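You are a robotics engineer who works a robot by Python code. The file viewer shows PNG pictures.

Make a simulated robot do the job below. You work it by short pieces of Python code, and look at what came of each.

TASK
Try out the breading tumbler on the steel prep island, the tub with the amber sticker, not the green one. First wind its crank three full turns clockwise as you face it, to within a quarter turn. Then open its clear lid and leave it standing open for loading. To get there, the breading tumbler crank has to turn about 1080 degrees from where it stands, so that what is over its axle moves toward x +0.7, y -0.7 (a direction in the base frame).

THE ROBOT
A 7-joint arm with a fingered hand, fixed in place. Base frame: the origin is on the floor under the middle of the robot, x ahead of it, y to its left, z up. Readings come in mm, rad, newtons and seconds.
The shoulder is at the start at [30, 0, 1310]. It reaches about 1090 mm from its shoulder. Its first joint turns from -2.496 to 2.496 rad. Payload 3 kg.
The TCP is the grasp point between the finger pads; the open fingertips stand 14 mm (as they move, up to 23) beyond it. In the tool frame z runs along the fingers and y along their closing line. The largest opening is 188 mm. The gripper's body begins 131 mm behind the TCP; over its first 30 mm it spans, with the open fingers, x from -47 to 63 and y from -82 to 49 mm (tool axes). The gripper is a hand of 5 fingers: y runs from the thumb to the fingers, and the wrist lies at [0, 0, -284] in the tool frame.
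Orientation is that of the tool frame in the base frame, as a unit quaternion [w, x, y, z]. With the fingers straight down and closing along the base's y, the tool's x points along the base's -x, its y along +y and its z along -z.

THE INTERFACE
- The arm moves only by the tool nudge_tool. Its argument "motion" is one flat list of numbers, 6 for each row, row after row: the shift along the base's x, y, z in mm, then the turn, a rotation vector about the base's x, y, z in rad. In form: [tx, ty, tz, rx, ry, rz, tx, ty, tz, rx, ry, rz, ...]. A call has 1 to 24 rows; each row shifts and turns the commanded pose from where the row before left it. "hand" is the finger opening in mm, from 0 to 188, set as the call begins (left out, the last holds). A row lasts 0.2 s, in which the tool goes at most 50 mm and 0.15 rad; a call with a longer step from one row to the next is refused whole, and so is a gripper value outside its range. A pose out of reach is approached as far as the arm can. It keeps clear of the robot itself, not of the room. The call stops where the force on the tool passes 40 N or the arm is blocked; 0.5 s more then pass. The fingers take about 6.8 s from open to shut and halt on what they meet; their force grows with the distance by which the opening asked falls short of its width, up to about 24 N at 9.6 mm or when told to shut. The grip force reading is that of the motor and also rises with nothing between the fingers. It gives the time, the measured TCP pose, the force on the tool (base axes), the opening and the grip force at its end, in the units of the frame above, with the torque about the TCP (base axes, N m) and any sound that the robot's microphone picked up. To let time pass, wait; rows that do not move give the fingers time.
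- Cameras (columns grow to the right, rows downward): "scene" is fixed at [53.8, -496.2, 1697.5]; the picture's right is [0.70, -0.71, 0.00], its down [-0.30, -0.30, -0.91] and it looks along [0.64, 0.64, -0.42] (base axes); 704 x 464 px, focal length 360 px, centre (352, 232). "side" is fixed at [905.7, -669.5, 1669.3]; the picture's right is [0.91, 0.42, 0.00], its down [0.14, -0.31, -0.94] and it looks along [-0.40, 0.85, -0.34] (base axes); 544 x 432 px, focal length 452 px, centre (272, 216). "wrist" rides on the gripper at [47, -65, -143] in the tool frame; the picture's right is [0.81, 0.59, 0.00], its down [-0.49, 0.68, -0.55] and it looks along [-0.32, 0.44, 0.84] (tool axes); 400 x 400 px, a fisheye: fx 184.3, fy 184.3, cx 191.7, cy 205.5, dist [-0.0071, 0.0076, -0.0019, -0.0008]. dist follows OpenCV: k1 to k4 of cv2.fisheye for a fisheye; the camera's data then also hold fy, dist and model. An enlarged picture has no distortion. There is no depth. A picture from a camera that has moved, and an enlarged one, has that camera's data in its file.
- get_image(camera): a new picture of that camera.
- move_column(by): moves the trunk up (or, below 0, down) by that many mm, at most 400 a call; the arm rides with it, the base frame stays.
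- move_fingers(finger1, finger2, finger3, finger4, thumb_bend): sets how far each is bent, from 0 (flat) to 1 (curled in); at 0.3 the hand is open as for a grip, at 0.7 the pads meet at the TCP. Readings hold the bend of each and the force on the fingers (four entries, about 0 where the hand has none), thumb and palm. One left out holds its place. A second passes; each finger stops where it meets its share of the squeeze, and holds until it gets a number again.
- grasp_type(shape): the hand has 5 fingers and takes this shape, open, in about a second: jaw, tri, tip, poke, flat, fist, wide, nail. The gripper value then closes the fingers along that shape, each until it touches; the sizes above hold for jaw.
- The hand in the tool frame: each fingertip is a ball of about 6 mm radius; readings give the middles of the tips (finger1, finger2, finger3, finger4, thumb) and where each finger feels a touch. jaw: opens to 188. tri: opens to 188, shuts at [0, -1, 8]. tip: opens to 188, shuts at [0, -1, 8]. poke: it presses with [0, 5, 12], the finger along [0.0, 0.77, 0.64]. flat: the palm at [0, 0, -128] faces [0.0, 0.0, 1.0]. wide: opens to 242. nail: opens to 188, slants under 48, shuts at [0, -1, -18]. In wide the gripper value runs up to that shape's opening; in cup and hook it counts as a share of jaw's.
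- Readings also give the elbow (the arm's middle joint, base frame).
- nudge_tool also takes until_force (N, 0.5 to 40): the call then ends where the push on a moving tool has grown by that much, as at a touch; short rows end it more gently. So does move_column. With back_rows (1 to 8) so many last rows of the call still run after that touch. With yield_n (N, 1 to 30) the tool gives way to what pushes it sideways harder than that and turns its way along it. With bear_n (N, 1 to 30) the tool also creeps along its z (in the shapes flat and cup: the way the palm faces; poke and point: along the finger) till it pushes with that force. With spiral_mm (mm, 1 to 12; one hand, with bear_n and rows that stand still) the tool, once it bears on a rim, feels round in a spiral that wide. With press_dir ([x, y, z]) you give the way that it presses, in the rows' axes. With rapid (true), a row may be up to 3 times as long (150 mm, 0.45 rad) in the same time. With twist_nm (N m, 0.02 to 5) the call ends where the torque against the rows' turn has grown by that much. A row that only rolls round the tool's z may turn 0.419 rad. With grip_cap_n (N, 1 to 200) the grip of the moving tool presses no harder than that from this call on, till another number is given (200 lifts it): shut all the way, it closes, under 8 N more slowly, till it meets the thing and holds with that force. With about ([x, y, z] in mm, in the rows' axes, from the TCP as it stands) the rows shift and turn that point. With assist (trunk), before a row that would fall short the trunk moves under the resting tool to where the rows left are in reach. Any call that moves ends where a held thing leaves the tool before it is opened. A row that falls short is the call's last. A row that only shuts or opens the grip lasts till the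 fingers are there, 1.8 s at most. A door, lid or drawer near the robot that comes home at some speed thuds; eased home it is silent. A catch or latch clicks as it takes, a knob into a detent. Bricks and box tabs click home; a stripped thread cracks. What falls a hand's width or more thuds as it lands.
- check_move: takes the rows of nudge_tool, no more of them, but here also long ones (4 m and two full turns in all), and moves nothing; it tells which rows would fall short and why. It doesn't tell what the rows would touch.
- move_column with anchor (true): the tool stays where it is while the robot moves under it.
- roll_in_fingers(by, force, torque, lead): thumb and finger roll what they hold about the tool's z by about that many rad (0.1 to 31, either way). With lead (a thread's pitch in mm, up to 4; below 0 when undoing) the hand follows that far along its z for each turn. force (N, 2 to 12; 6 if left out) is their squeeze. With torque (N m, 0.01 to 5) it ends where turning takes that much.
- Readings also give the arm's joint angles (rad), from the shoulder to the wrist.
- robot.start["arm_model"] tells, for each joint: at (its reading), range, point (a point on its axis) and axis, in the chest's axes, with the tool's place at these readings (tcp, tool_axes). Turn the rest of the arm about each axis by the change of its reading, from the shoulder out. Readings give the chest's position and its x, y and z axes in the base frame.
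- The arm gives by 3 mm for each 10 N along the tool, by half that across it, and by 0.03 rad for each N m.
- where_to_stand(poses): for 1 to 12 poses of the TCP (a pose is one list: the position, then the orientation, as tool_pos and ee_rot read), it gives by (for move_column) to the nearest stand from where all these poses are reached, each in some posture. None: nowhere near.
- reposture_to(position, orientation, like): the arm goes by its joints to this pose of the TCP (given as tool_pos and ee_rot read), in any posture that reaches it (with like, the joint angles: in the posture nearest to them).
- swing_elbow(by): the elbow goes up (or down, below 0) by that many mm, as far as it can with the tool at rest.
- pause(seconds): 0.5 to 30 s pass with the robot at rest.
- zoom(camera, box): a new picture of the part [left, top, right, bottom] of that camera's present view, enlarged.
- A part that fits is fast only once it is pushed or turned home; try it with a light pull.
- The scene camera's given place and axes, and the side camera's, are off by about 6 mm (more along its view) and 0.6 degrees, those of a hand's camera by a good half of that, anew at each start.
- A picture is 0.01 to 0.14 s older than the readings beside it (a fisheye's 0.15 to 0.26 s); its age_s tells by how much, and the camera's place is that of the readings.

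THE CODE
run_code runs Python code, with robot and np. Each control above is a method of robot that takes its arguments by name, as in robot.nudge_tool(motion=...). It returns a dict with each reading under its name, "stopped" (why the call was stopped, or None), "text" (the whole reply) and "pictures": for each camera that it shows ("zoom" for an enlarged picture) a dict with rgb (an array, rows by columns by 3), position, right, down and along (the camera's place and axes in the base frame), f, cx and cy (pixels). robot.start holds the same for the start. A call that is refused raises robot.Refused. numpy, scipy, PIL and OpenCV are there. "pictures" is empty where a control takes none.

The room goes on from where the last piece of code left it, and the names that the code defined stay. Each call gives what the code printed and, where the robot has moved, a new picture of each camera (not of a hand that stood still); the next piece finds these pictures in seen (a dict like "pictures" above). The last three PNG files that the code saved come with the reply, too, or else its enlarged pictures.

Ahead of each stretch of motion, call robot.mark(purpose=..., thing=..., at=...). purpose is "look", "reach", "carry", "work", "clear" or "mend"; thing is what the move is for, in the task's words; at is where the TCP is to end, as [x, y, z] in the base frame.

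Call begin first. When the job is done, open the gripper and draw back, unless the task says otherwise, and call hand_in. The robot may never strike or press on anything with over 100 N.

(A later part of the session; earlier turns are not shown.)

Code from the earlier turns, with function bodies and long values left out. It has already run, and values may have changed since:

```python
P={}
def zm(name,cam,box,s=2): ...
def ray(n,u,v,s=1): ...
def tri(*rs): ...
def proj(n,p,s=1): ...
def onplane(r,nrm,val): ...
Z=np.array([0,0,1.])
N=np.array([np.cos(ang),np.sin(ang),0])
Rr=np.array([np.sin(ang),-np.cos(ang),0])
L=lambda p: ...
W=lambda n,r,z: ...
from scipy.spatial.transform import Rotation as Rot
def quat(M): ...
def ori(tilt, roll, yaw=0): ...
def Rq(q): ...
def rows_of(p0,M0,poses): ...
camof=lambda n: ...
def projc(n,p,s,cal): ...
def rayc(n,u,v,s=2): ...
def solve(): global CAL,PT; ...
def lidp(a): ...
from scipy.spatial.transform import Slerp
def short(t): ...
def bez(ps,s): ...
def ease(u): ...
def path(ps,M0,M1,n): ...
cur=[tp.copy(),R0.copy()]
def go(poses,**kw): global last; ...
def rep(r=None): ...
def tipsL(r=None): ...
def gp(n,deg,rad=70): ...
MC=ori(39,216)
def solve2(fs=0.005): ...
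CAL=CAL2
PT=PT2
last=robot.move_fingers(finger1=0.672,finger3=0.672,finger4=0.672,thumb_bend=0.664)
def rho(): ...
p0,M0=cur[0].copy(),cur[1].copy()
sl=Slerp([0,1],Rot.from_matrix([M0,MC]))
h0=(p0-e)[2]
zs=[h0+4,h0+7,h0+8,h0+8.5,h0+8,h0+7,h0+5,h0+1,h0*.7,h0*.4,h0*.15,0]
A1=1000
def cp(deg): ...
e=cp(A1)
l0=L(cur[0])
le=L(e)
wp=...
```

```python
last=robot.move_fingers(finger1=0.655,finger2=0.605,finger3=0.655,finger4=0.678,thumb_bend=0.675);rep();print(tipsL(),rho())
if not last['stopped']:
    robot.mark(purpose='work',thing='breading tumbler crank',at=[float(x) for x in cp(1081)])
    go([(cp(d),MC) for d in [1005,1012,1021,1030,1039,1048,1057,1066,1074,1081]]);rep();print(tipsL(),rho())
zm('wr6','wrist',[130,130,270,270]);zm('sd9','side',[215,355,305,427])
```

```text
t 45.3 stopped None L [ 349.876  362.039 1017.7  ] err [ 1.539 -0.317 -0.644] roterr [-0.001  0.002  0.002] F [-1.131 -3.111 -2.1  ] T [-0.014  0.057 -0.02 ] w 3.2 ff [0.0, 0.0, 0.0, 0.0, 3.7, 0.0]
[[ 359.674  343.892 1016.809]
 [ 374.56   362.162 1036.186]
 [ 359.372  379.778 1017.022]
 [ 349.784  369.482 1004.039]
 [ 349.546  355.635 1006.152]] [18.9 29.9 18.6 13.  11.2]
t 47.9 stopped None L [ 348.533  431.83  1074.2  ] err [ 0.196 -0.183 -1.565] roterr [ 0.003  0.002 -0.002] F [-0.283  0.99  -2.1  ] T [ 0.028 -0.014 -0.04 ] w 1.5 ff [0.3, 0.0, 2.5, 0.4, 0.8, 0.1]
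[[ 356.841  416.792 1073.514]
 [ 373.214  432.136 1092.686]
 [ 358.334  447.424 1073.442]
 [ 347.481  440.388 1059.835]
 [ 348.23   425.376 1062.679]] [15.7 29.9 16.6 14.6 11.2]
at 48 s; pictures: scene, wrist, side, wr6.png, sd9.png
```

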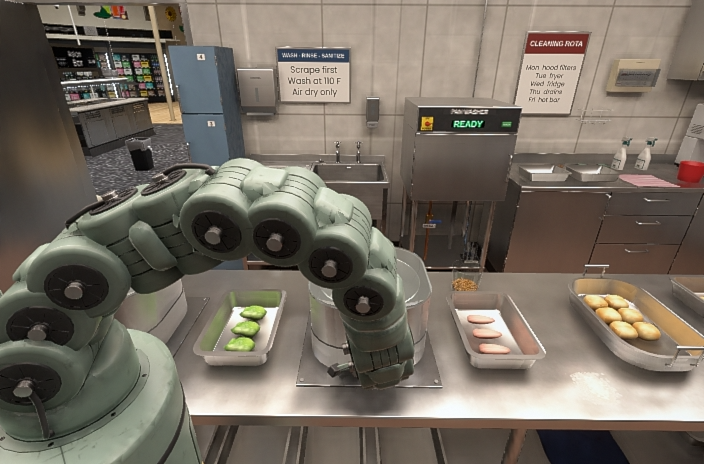

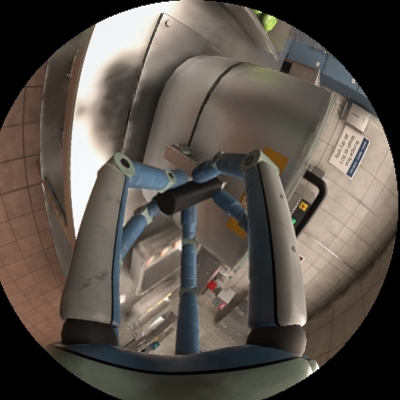

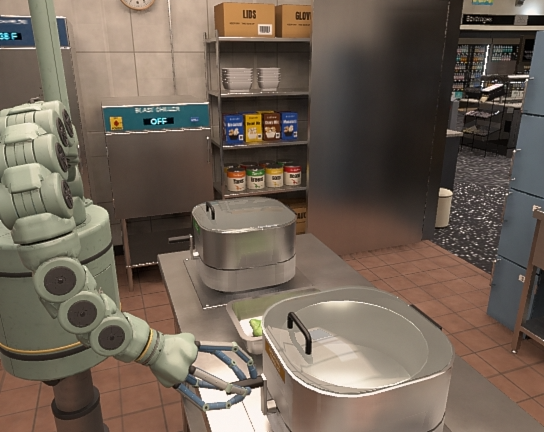

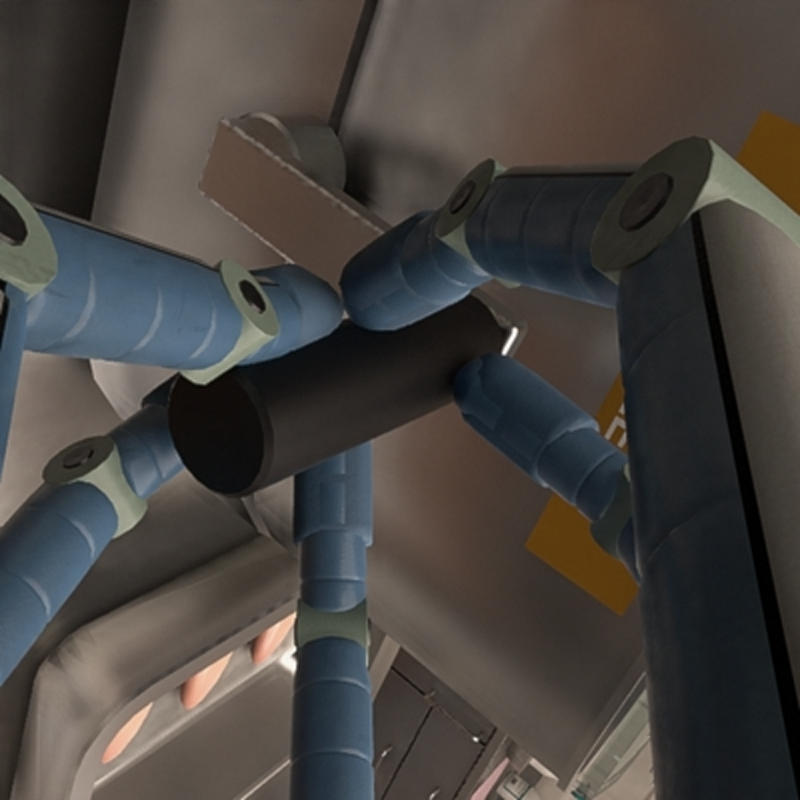

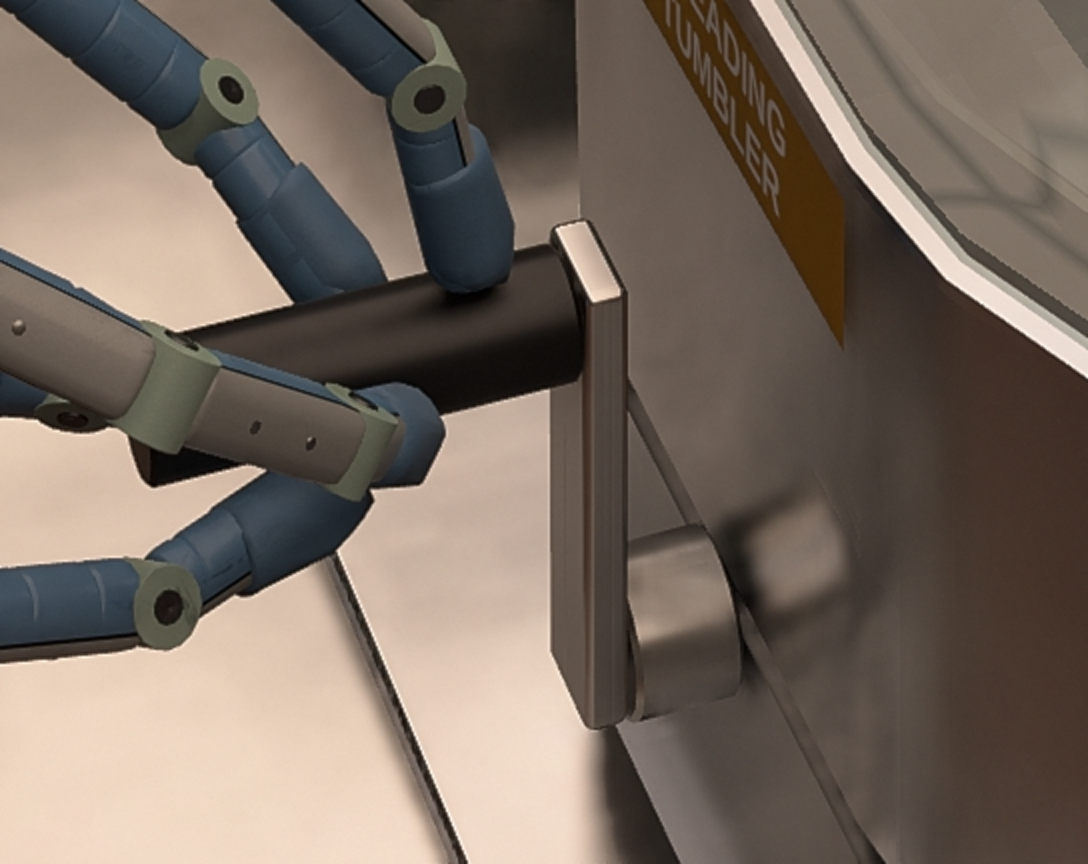

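```python
print(last['fingertips'],last['bend'],last['joint angles'])
nh=L(PT['footL']+PT['footR'])[0]/2
print('feet',L(PT['footL']),L(PT['footR']))
print('bar',[L(onplane(rayc('sc3',703,v),N,nh)) for v in (515,542,568)],L(onplane(rayc('sd4',535,350,2),N,nh)))
print('lid front top',L(onplane(rayc('sc3',703,824),Z,1150.9)),L(onplane(rayc('sc3',703,842),Z,1146)),L(onplane(rayc('sc3',703,858),Z,1146)))
print('back',L(onplane(rayc('sd3',640,392),Z,1150.9)),L(onplane(rayc('sc3',660,93),Z,1150.9)),L(PT['hL']))
print('outline');
for uv in [(176,150),(178,172),(205,196),(255,211),(300,216),(400,217),(450,212),(497,198),(525,178),(531,155),(519,105),(503,72),(470,46),(420,33),(265,32),(215,48),(190,72)]:print(L(onplane(rayc('sc1',*uv,1),Z,1147)).round(0),end=' ')
print()
for a in (70,80,90,100,110):
    s=''
    for yaw in (0,-20):
      for tilt in (0,10,20,30,40):
        M=ori(tilt,180,yaw);tip=W(763,400,1146)+Rot.from_rotvec(-Rr*np.radians(a)).apply(W(-312,0,-6))
        r=robot.where_to_stand(poses=[[float(x) for x in list(tip-M@np.array([0,-100,8]))+quat(M)]]);s+=f" {yaw}/{tilt}:{r['text'][4:10]}"
    print(a,s)
zm('wr10','wrist',[285,90,365,240])
```

```text
[[14.9, -5.1, 6.9], [17.4, 24.3, 7.6], [-9.3, 13.7, 8.1], [-13.9, -4.5, 8.2], [-0.2, -11.2, 7.0]] [0.66, 0.6, 0.65, 0.66, 0.68] [0.482, 0.4, 0.211, 0.436, 1.292, 0.258, -2.251]
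feet [ 469.084  386.087 1150.804] [ 468.907  475.619 1150.969]
bar [array([ 468.995,  430.094, 1193.186]), array([ 468.995,  430.302, 1186.297]), array([ 468.995,  430.505, 1179.622])] [ 468.995  431.136 1186.361]
lid front top [ 416.916  429.254 1150.9  ] [ 417.297  429.418 1146.   ] [ 411.92   429.199 1146.   ]
back [ 750.227  445.514 1150.9  ] [ 747.563  430.751 1150.9  ] [ 769.706  383.38  1141.158]
outline
[ 510.  266. 1147.] [ 475.  272. 1147.] [ 439.  299. 1147.] [ 418.  344. 1147.] [ 412.  383. 1147.] [ 412.  468. 1147.] [ 420.  512. 1147.] [ 441.  555. 1147.] [ 471.  586. 1147.] [ 508.  598. 1147.] [ 597.  603. 1147.] [ 664.  598. 1147.] [ 722.  571. 1147.] [ 753.  518. 1147.] [ 751.  340. 1147.] [ 711.  286. 1147.] [ 657.  264. 1147.] 
70  0/0:0.0 0/10:0.0 0/20:0.0 0/30:0.0 0/40:0.0 -20/0:0.0 -20/10:0.0 -20/20:0.0 -20/30:0.0 -20/40:0.0
80  0/0:0.0 0/10:0.0 0/20:0.0 0/30:0.0 0/40:None -20/0:0.0 -20/10:0.0 -20/20:0.0 -20/30:0.0 -20/40:None
90  0/0:0.0 0/10:0.0 0/20:0.0 0/30:None 0/40:None -20/0:0.0 -20/10:0.0 -20/20:0.0 -20/30:None -20/40:None
100  0/0:0.0 0/10:0.0 0/20:None 0/30:None 0/40:None -20/0:0.0 -20/10:0.0 -20/20:0.0 -20/30:None -20/40:None
110  0/0:0.0 0/10:None 0/20:None 0/30:None 0/40:None -20/0:0.0 -20/10:0.0 -20/20:None -20/30:None -20/40:None
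at 48 s; pictures: scene, wrist, side, wr10.png
```

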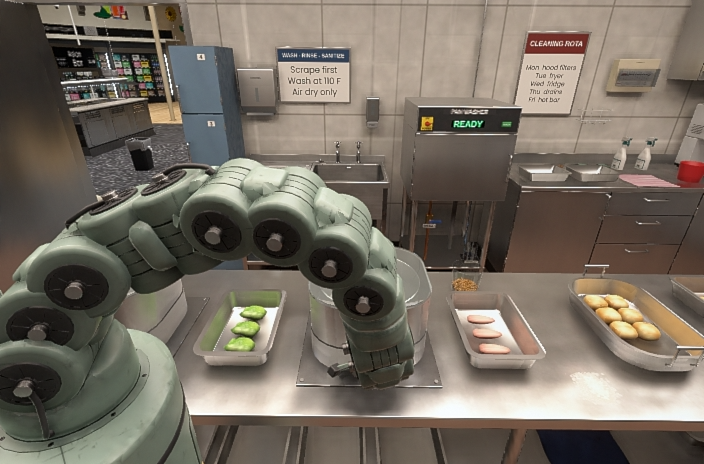

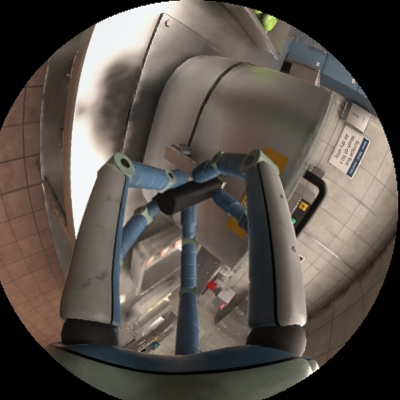

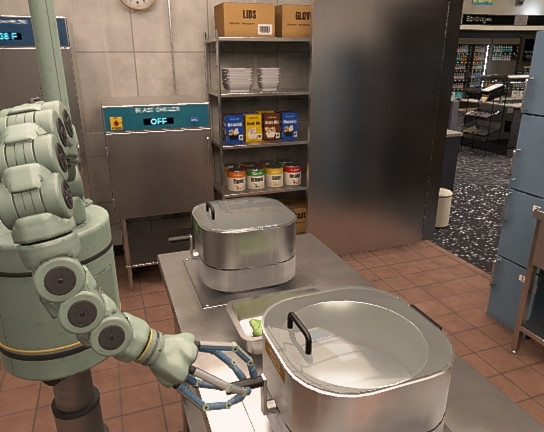

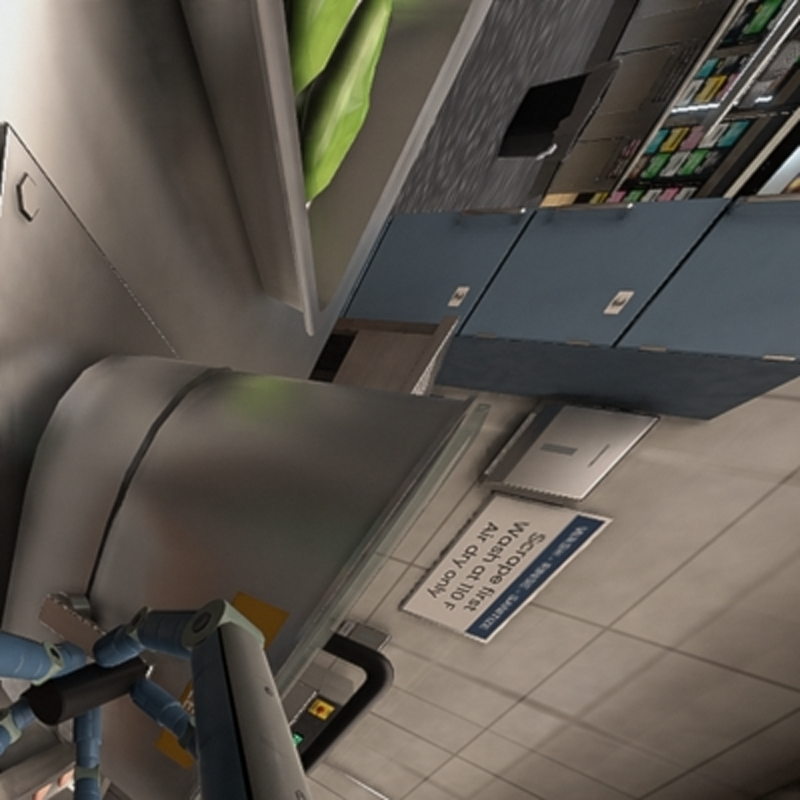

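```python
zm('wr10','wrist',[295,98,335,138]);print(L(P['wr10']['position']))
zm('wr11','wrist',[278,150,338,225])
for nm,pp in (('wr10',(480,272)),('wr11',(418,390))):
    for z in (1135,1141,1146,1151):print(nm,z,projc(nm,W(*pp,z),2,CAL))
print(projc('wr11',PT['footL'],2,CAL),projc('wr11',W(469,430,1186.3),2,CAL),projc('wr11',PT['stTL'],2,CAL))
```

```text
[ 221.395  356.453 1145.6  ]
wr10 1135 [730.436 -38.404]
wr10 1141 [805.545 -27.983]
wr10 1146 [870.013 -19.037]
wr10 1151 [936.265  -9.844]
wr11 1135 [121.833 317.551]
wr11 1141 [173.705 342.226]
wr11 1146 [218.119 363.354]
wr11 1151 [263.657 385.016]
[308.475 303.894] [355.568 699.469] [160.358 183.143]
at 48 s; pictures: wr10.png, wr11.png
```

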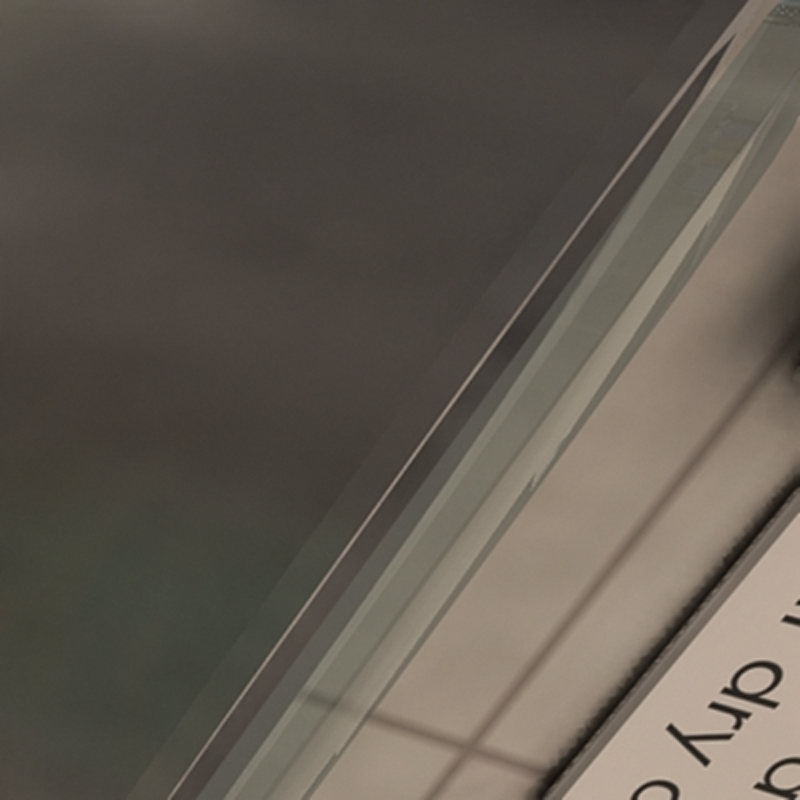

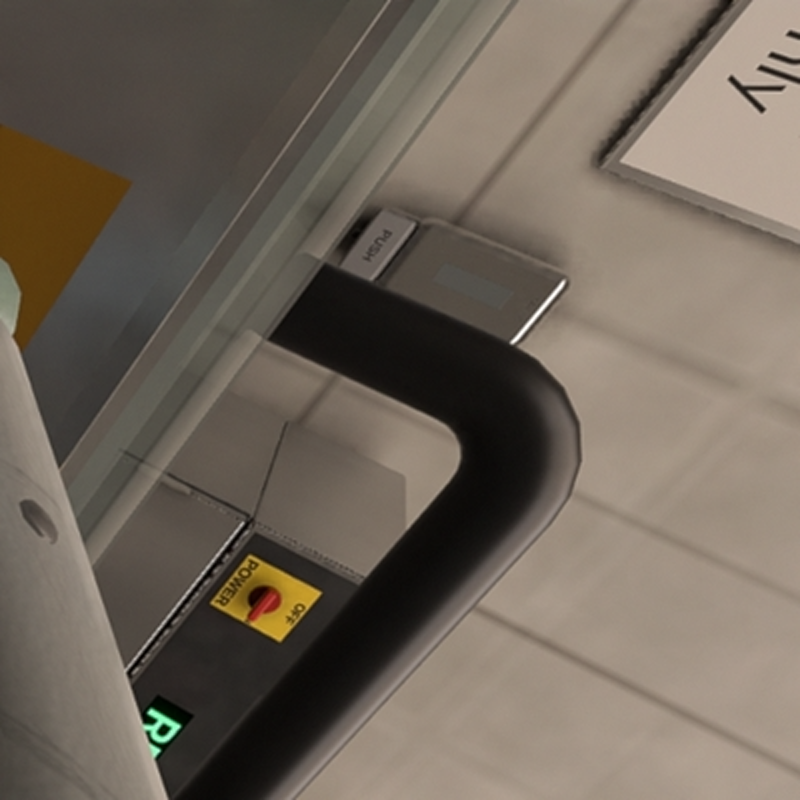

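```python
robot.mark(purpose='clear',thing='breading tumbler crank',at=[float(x) for x in cur[0]-N*50])
last=robot.move_fingers(finger1=0.655,finger2=0.5,finger3=0.5,finger4=0.655,thumb_bend=0.3);rep();print(tipsL(),rho(),last['fingertips'],last['bend'])
zm('sd10','side',[150,315,296,431])
```

```text
t 49.4 stopped None L [ 348.533  431.123 1073.9  ] err [ 0.196 -0.89  -1.865] roterr [-0.003  0.     0.001] F [ 0.071 -1.061  0.3  ] T [0.014 0.028 0.   ] w 60.2 ff [1.2, 0.1, 0.1, 0.0, 0.0, 0.1]
[[ 356.022  414.844 1074.858]
 [ 387.104  431.129 1110.413]
 [ 364.486  481.554 1082.089]
 [ 345.841  441.17  1058.356]
 [ 315.898  384.515 1018.258]] [17.2 52.6 53.  17.  79. ] [[16.4, -5.1, 5.2], [30.8, 42.7, 7.0], [-31.3, 42.8, 7.3], [-16.2, -5.3, 7.7], [0.5, -79.0, 9.6]] [0.66, 0.5, 0.5, 0.65, 0.47]
at 49 s; pictures: scene, wrist, side, sd10.png
```

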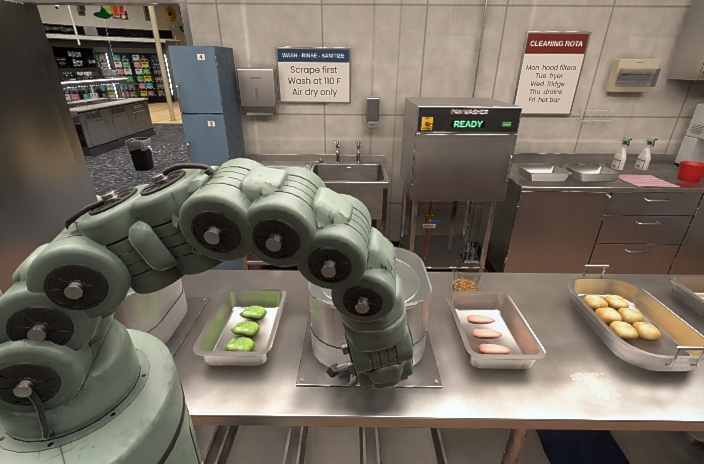

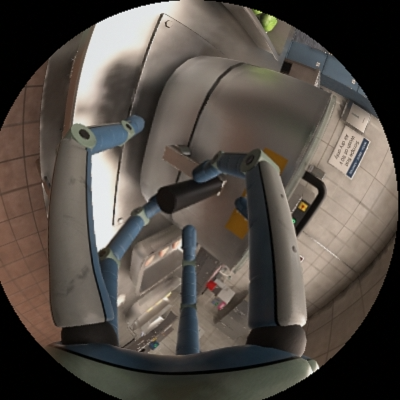

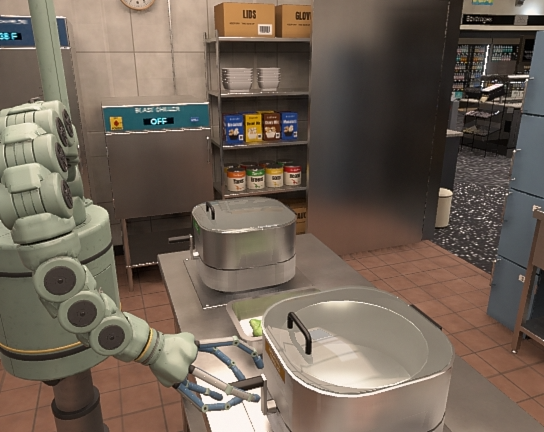

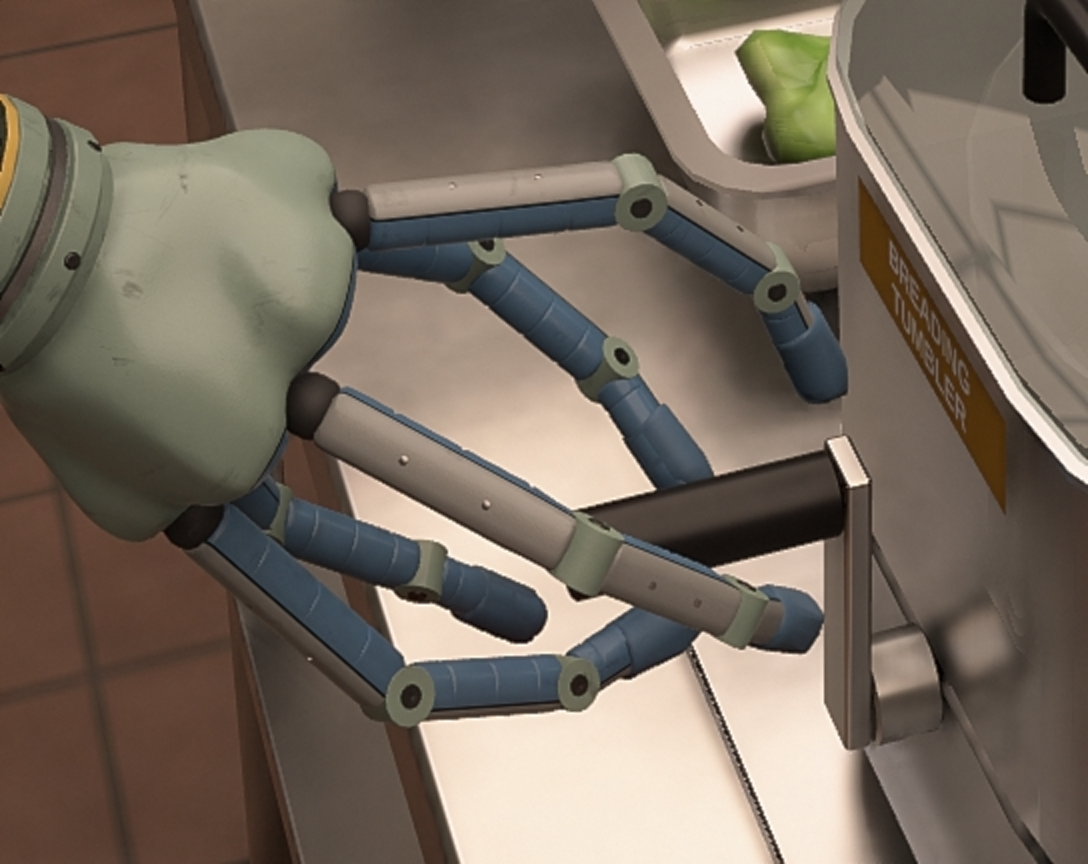

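```python
p=np.array(last['tool_pos']);M=Rq(last['ee_rot'])
AZ=np.radians([-18,54,126,198,270]);DIRS=np.c_[np.cos(AZ),np.sin(AZ),np.zeros(5)]
def meas(i,uv,nm='sd10',off=7):
    nrm=M@np.cross(DIRS[i],[0,0,1]);o,d=rayc(nm,*uv);sg=np.sign((o-p)@nrm)
    q_=M.T@(onplane((o,d),nrm,p@nrm+sg*off)-p);return np.round([q_@DIRS[i],q_[2]],1)
print('f2',meas(1,(641,208)),meas(1,(776,292)),meas(1,(822,378),off=0))
print('f4',meas(3,(411,696)),meas(3,(579,685)))
TR=[6,17,36,53,100];J1=np.array([[66,-68.2],[67.5,-68.8],[70,-70],[72.3,-71],[78.8,-75]]);J2=np.array([[36,-15],[44.5,-17.5],[58.5,-22],[69,-25],[94.6,-29]])
def finger(i,rh):
    pts=[(40,-133.5),(np.interp(rh,TR,J1[:,0]),np.interp(rh,TR,J1[:,1])),(np.interp(rh,TR,J2[:,0]),np.interp(rh,TR,J2[:,1])),(rh,7.3)]
    out=[]
    for a,b in zip(pts[:-1],pts[1:]):
        for s in np.linspace(0,1,20):out.append(DIRS[i]*(a[0]*(1-s)+b[0]*s)+np.array([0,0,a[1]*(1-s)+b[1]*s]))
    return np.array(out)
HG=W(764,430.6,1144);BAR=W(469,430.6,1186.3)
def Ra(a):return Rot.from_rotvec(-Rr*np.radians(a)).as_matrix()
def segd(Q,a,b):
    a=np.array(a,float);b=np.array(b,float);t=np.clip((Q-a)@(b-a)/((b-a)@(b-a)),0,1);return np.linalg.norm(Q-a-t[:,None]*(b-a),axis=1)
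def slab(Q,z0,z1,half):
    d=np.abs(Q[:,:2]-[587,430.6])-(half-105);d2=np.linalg.norm(np.maximum(d,0),axis=1)+np.minimum(d.max(1),0)-105
    dz=np.maximum(z0-Q[:,2],Q[:,2]-z1);D=np.c_[d2,dz];return np.linalg.norm(np.maximum(D,0),axis=1)+np.minimum(D.max(1),0)
LM=np.array([N,Rr,Z])
def clear(p,M,rhos,a):
    out={}
    for i,nm in ((0,'f1'),(1,'f2'),(2,'f3'),(3,'f4'),(4,'th')):
        Qw=p+finger(i,rhos[i])@M.T;Q=Qw@LM.T;Ql=((Qw-HG)@Ra(a)+HG)@LM.T
        d={'bar':segd(Ql,(469,397,1186.3),(469,464,1186.3))-5.6,
           'post':np.minimum.reduce([segd(Ql,(469,385.8,1150),(469,385.8,1175)),segd(Ql,(469,475.4,1150),(469,475.4,1175)),segd(Ql,(469,386.5,1179),(469,393,1185.5)),segd(Ql,(469,474.7,1179),(469,468.2,1185.5))])-5.6,
           'lid':slab(Ql,1144,1151,169),'tub':slab(Q,900,1143,173),
           'crank':np.minimum(segd(Q,(325,431,1076),(396,431,1076))-12,segd(Q,(396,431,1000),(396,431,1078))-10)}
        out[nm]={k:round(float(v.min()-6.5),1) for k,v in d.items()}
    return out
def show(c,lim=12):return ' '.join(f'{f}-{k}:{v}' for f in c for k,v in c[f].items() if v<lim)
RH=[17,53,53,17,100]
def hook(a,tilt,by=3.5,bz=-7):
    M=ori(tilt,180);return HG+Ra(a)@(BAR-HG)-M@np.array([0,by,bz]),M
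for t in (50,55,60,65):
    print(t,show(clear(*hook(0,t),RH,0),30));print('   ',show(clear(*hook(0,t,6.5,-6),RH,0),30))
for a,t in ((10,45),(20,38),(30,35),(35,35),(40,35),(45,35)):print(a,t,show(clear(*hook(a,t),RH,a),20))
```

```text
f2 [ 77.7 -72.2] [ 73.4 -25. ] [55.3  7.9]
f4 [ 57.4 -64. ] [ 41.5 -18.9]
50 f1-bar:0.8 f1-post:2.4 f1-lid:12.2 f1-tub:20.2 f2-bar:29.8 f3-bar:29.8 f4-bar:0.8 f4-post:2.4 f4-lid:12.2 f4-tub:20.2 th-lid:28.2 th-tub:8.6 th-crank:14.4
    f1-bar:3.3 f1-post:5.2 f1-lid:11.1 f1-tub:19.1 f2-bar:26.6 f2-post:27.4 f3-bar:26.6 f3-post:27.4 f4-bar:3.3 f4-post:5.2 f4-lid:11.1 f4-tub:19.1 th-tub:11.5 th-crank:13.2
55 f1-bar:0.8 f1-post:2.5 f1-lid:12.1 f1-tub:20.1 f2-bar:29.8 f3-bar:29.8 f4-bar:0.8 f4-post:2.5 f4-lid:12.1 f4-tub:20.1 th-lid:29.3 th-tub:15.1 th-crank:20.7
    f1-bar:3.3 f1-post:5.3 f1-lid:11.2 f1-tub:19.2 f2-bar:26.6 f2-post:27.4 f3-bar:26.6 f3-post:27.4 f4-bar:3.3 f4-post:5.3 f4-lid:11.2 f4-tub:19.2 th-tub:18.1 th-crank:19.8
60 f1-bar:0.8 f1-post:2.6 f1-lid:12.0 f1-tub:20.0 f2-bar:29.8 f3-bar:29.8 f4-bar:0.8 f4-post:2.6 f4-lid:12.0 f4-tub:20.0 th-tub:21.0 th-crank:27.7
    f1-bar:3.3 f1-post:5.4 f1-lid:11.4 f1-tub:19.4 f2-bar:26.6 f2-post:27.3 f3-bar:26.6 f3-post:27.3 f4-bar:3.3 f4-post:5.4 f4-lid:11.4 f4-tub:19.4 th-tub:24.1 th-crank:27.0
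65 f1-bar:0.8 f1-post:2.7 f1-lid:12.1 f1-tub:20.1 f2-bar:29.8 f3-bar:29.8 f4-bar:0.8 f4-post:2.7 f4-lid:12.1 f4-tub:20.1 th-tub:26.3
    f1-bar:3.3 f1-post:5.5 f1-lid:11.8 f1-tub:19.8 f2-bar:26.6 f2-post:27.2 f3-bar:26.6 f3-post:27.2 f4-bar:3.3 f4-post:5.5 f4-lid:11.8 f4-tub:19.8 th-tub:29.4
10 45 f1-bar:0.8 f1-post:1.9 f1-lid:13.4 f4-bar:0.8 f4-post:1.9 f4-lid:13.4 th-tub:4.1
20 38 f1-bar:0.8 f1-post:0.5 f1-lid:15.6 f4-bar:0.8 f4-post:0.5 f4-lid:15.6
30 35 f1-bar:0.8 f1-post:-1.8 f1-lid:10.6 f4-bar:0.8 f4-post:-1.8 f4-lid:10.6
35 35 f1-bar:0.8 f1-post:-2.8 f1-lid:5.9 f4-bar:0.8 f4-post:-2.8 f4-lid:5.9
40 35 f1-bar:0.8 f1-post:-3.8 f1-lid:1.0 f4-bar:0.8 f4-post:-3.8 f4-lid:1.0
45 35 f1-bar:0.8 f1-post:-4.9 f1-lid:-4.2 f4-bar:0.8 f4-post:-4.9 f4-lid:-4.2
at 49 s; pictures: none, as the robot has not moved
```

```python
J1=np.array([[54,-63.5],[59,-65],[69,-69.5],[75,-72],[78.8,-75]]);J2=np.array([[33,-16],[42.3,-18.5],[58.5,-22.5],[71,-25],[94.6,-29]])
HK,MH=hook(0,56,7,-6)
ins=MH@np.array([0,.3,.954]);PH=HK-ins*35
p0,M0=cur[0].copy(),cur[1].copy();sl=Slerp([0,1],Rot.from_matrix([M0,MH]))
out=[(p0-N*d,M0) for d in (6,16,28,42)]
p1=out[-1][0]
ss=[.07,.15,.24,.33,.42,.51,.6,.69,.78,.86,.94,1]
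up=[(bez([p1,p1-N*55,PH-N*130+Z*45,PH],s),sl(np.clip((s-.07)/.75,0,1)).as_matrix()) for s in ss]
for p_,M_ in out+up+[(HK-ins*d,MH) for d in (25,15,8,0)]:print(L(p_).round(0),show(clear(p_,M_,RH,0),25),'|',show(clear(p_,M_,[17,53,53,17,79],0),15) if 0 else min(clear(p_,M_,[17,53,53,17,79],0)['th'].values()))
lift=[hook(a,t) for a,t in ((6,56),(12,55),(20,48),(30,37))]
print(short(robot.check_move(motion=rows_of(p0,M0,out+up+[(HK,MH)]+lift))['text']))
```

```text
[ 342.  432. 1076.] f1-crank:-3.3 f2-crank:17.9 f4-crank:0.5 | 53.7
[ 332.  432. 1076.] f1-crank:-3.3 f2-crank:17.9 f4-crank:0.5 | 57.5
[ 320.  432. 1076.] f1-crank:-3.3 f2-crank:17.9 f4-crank:2.0 | 62.6
[ 306.  432. 1076.] f1-crank:-0.5 f2-crank:17.9 f4-crank:10.3 | 70.2
[ 296.  432. 1078.] f1-crank:6.3 f2-crank:20.2 f4-crank:17.4 | 75.1
[ 289.  432. 1086.] f1-crank:14.5 f4-crank:22.4 | 77.8
[ 286.  432. 1100.] f1-crank:23.1 | 76.6
[ 287.  432. 1117.]  | 72.4
[ 294.  431. 1137.]  | 66.8
[ 305.  431. 1157.]  | 61.6
[ 320.  431. 1175.]  | 58.3
[ 340.  431. 1191.]  | 57.6
[ 364.  431. 1202.]  | 59.4
[ 389.  431. 1207.]  | 61.9
[ 417.  431. 1205.]  | 53.5
[ 439.  431. 1199.] f1-bar:18.3 f2-bar:20.3 f2-post:21.7 f3-bar:20.3 f3-post:21.7 f4-bar:18.3 | 30.2
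[ 447.  431. 1193.] f1-bar:10.3 f1-post:18.8 f2-bar:18.2 f2-post:19.5 f3-bar:18.2 f3-post:19.5 f4-bar:10.3 f4-post:18.8 | 21.9
[ 455.  431. 1187.] f1-bar:4.7 f1-post:13.1 f1-lid:20.3 f2-bar:19.3 f2-post:20.4 f3-bar:19.3 f3-post:20.4 f4-bar:4.7 f4-post:13.1 f4-lid:20.3 | 14.1
[ 460.  431. 1182.] f1-bar:3.6 f1-post:9.5 f1-lid:15.9 f1-tub:23.9 f2-bar:21.9 f2-post:22.8 f3-bar:21.9 f3-post:22.8 f4-bar:3.6 f4-post:9.5 f4-lid:15.9 f4-tub:23.9 | 8.6
[ 467.  431. 1177.] f1-bar:3.5 f1-post:6.0 f1-lid:10.9 f1-tub:18.9 f4-bar:3.5 f4-post:6.0 f4-lid:10.9 f4-tub:18.9 th-tub:19.8 th-crank:20.9 | 2.4
every row is in reach
at 49 s; pictures: scene, wrist, side
```

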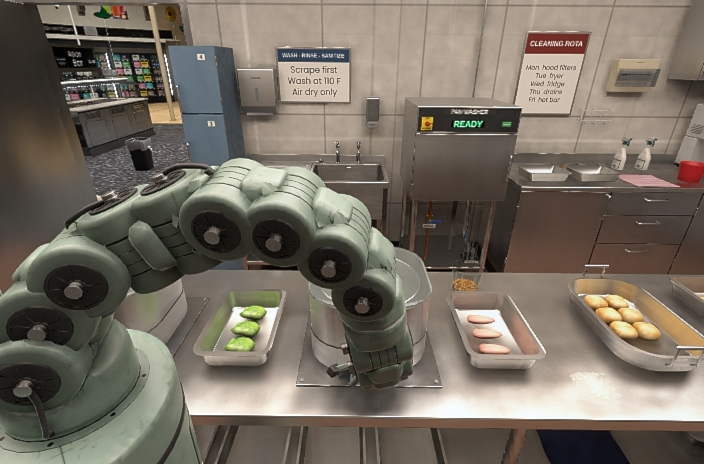

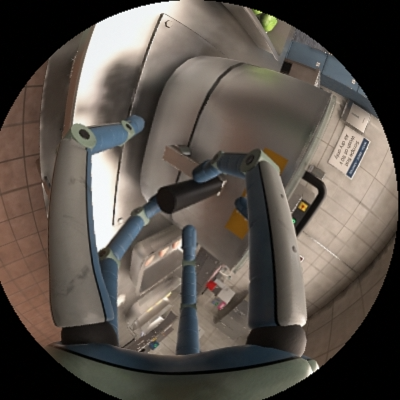

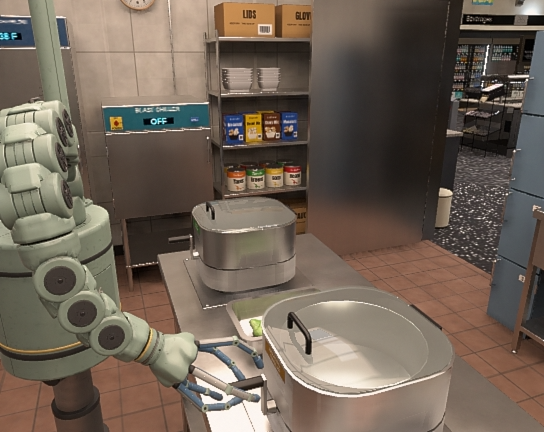

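```python
out=[(p0-N*d+(-Rr*3-Z*3)*k,M0) for d,k in ((4,.7),(14,1),(27,1),(42,1))]
p1=out[-1][0]
up=[(bez([p1,p1-N*55,PH-N*130+Z*45,PH],s),sl(np.clip((s-.07)/.75,0,1)).as_matrix()) for s in ss]
robot.mark(purpose='reach',thing='clear lid of the breading tumbler',at=[float(x) for x in HK])
go(out+up);rep();print(tipsL(),rho(),last['fingertips'],last['bend'],last['joint angles'])
zm('sd10','side',[200,280,370,415]);zm('wr6','wrist',[110,100,290,280])
print([projc('wr6',PT[k],2,CAL) for k in ('footL','footR')],projc('wr6',BAR,2,CAL))
```

```text
t 53.1 stopped None L [ 441.022  429.85  1196.7  ] err [ 1.847 -0.75  -2.521] roterr [ 0.002  0.    -0.007] F [ 0.424  0.283 -0.5  ] T [-0.028  0.    -0.02 ] w 91.0 ff [0.0, 0.0, 0.0, 0.1, 0.1, 0.1]
[[ 439.578  412.724 1187.235]
 [ 480.538  399.34  1214.827]
 [ 480.381  461.439 1214.529]
 [ 440.828  446.033 1187.325]
 [ 353.266  428.864 1131.352]] [ 18.3  52.6  53.   17.  109.3] [[17.1, -6.6, 7.0], [30.8, 42.7, 7.0], [-31.3, 42.8, 7.3], [-16.2, -5.3, 7.7], [0.3, -109.3, 5.1]] [0.65, 0.5, 0.5, 0.65, 0.3] [0.382, 0.265, -0.117, 0.408, 1.18, 0.234, -1.913]
[array([466.869, 258.697]), array([235.645, 421.891])] [383.724 436.018]
at 53 s; pictures: scene, wrist, side, sd10.png, wr6.png
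```

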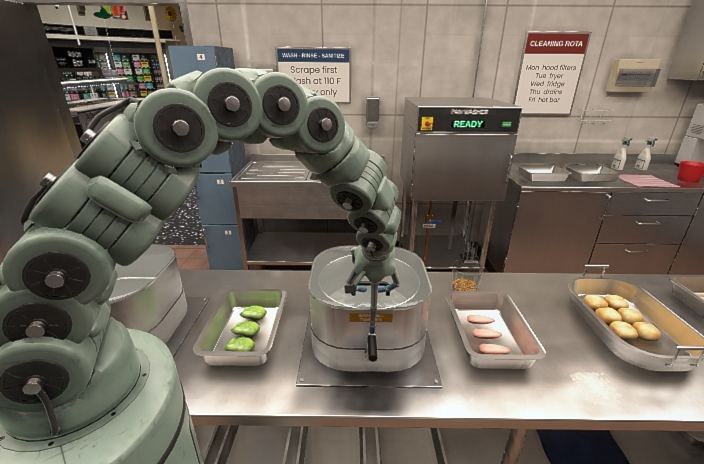

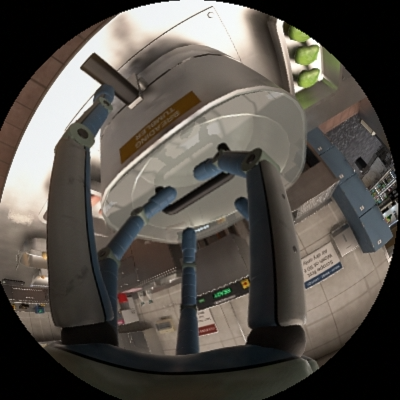

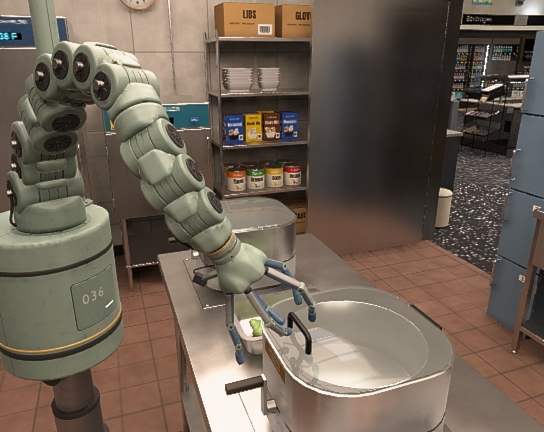

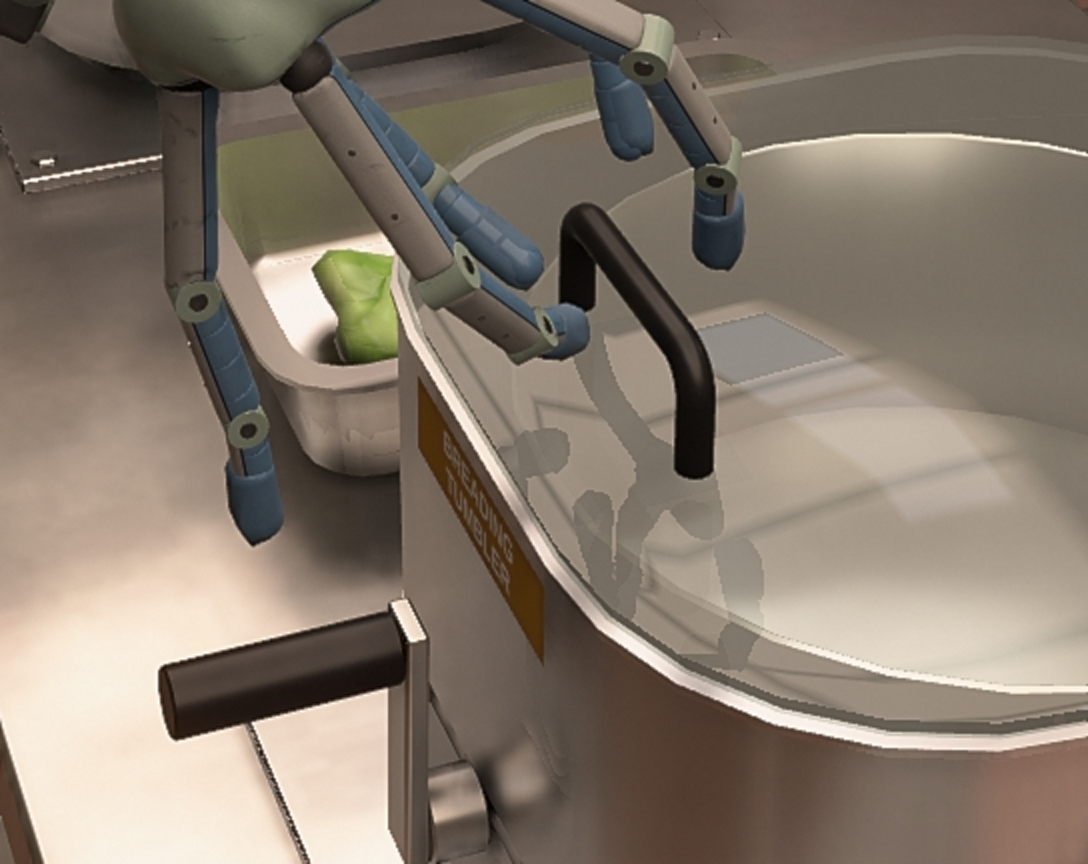

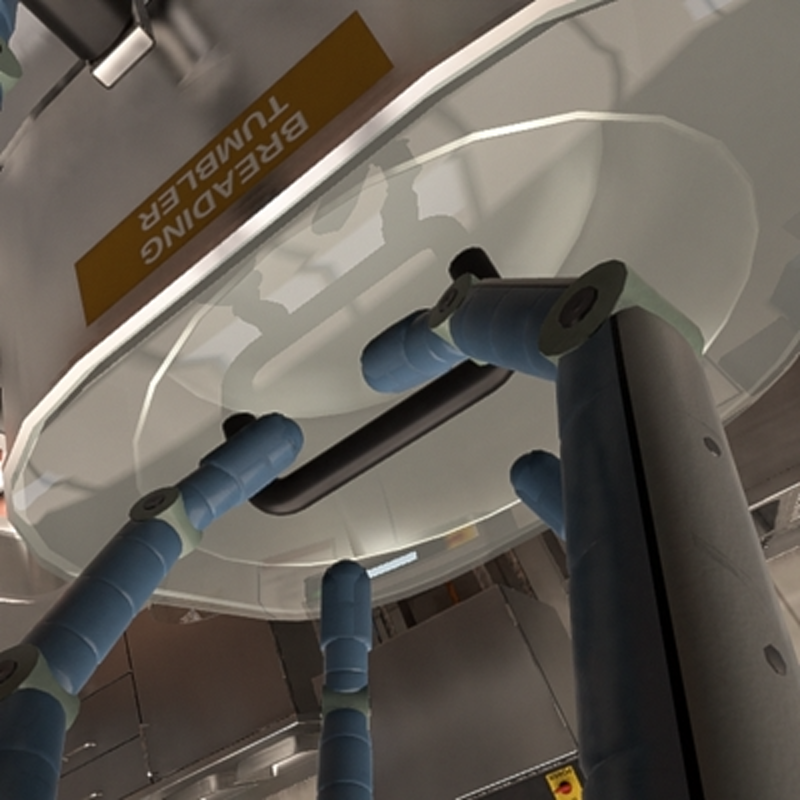

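```python
RH=[17.5,53,53,17,109]
go([(HK-ins*d,MH) for d in (27,18,10,4,0)]);rep()
if not last['stopped'] and np.linalg.norm(last['force'])<4:
    robot.mark(purpose='work',thing='clear lid of the breading tumbler',at=[float(x) for x in hook(30,38)[0]])
    go([hook(a,t) for a,t in ((0.3,56),(1.5,56),(3.2,56),(5.2,55.5),(7.4,55),(9.7,54),(12,53))]);rep();print(last['text'])
zm('sd10','side',[230,245,460,428]);zm('wr6','wrist',[110,100,290,280])
print(projc('wr6',HG+Ra(12)@(BAR-HG),2,CAL),[projc('sd10',HG+Ra(12)@(PT[k]-HG),2,CAL) for k in ('footL','footR')])
```

```text
t 54.3 stopped None L [ 465.559  430.769 1176.5  ] err [-0.993  0.169 -0.911] roterr [-0.003  0.001 -0.003] F [-0.707 -0.283  0.2  ] T [-0.014  0.014  0.   ] w 91.0 ff [0.0, 0.0, 0.0, 0.0, 0.0, 0.1]
t 56.1 stopped None L [ 483.52   430.204 1237.   ] err [-2.139 -0.396 -2.013] roterr [-0.001  0.001 -0.005] F [-4.525 -0.566 -3.2  ] T [ 0.028  0.014 -0.03 ] w 91.1 ff [1.3, 0.0, 0.0, 4.0, 0.0, 0.1]
time: 56.1
tool_pos: [646.1, 37.7, 1237.0]
ee_rot: [0.123, 0.365, 0.875, 0.293]
force: [-3.6, -2.8, -3.2]
ft_torque: [0.03, 0.01, -0.03]
grip_width: 91.1
finger_force: 2.9
shape: fingers
bend: [0.65, 0.5, 0.5, 0.65, 0.3]
finger forces: [1.3, 0.0, 0.0, 4.0, 0.0, 0.1]
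fingertips: [[16.0, -5.2, 7.8], [30.8, 42.7, 7.0], [-31.3, 42.8, 7.3], [-17.5, -4.7, 6.7], [0.3, -109.3, 5.1]]
touch: [[25.6, -2.6, -1.4], -, -, [-23.3, -3.5, -2.5], -]
joint angles: [0.353, 0.26, -0.129, 0.38, 1.157, 0.251, -1.775]
elbow: [370.6, -68.1, 1633.6]
joints allow a turn about the tool's z of: [4.712, -1.222]
trunk travel left (down, up): [-418.0, 72.0]
chest position: [-0.9, -0.0, 1395.3]
chest axes: [[1.0, 0.0, 0.0002], [0.0, 1.0, 0.0002], [-0.0002, -0.0002, 1.0]]
stops so far: 1, the hardest at 42 N
[363.725 468.951] [array([304.323, 261.73 ]), array([394.386, 372.975])]
at 56 s; pictures: scene, wrist, side, sd10.png, wr6.png
```

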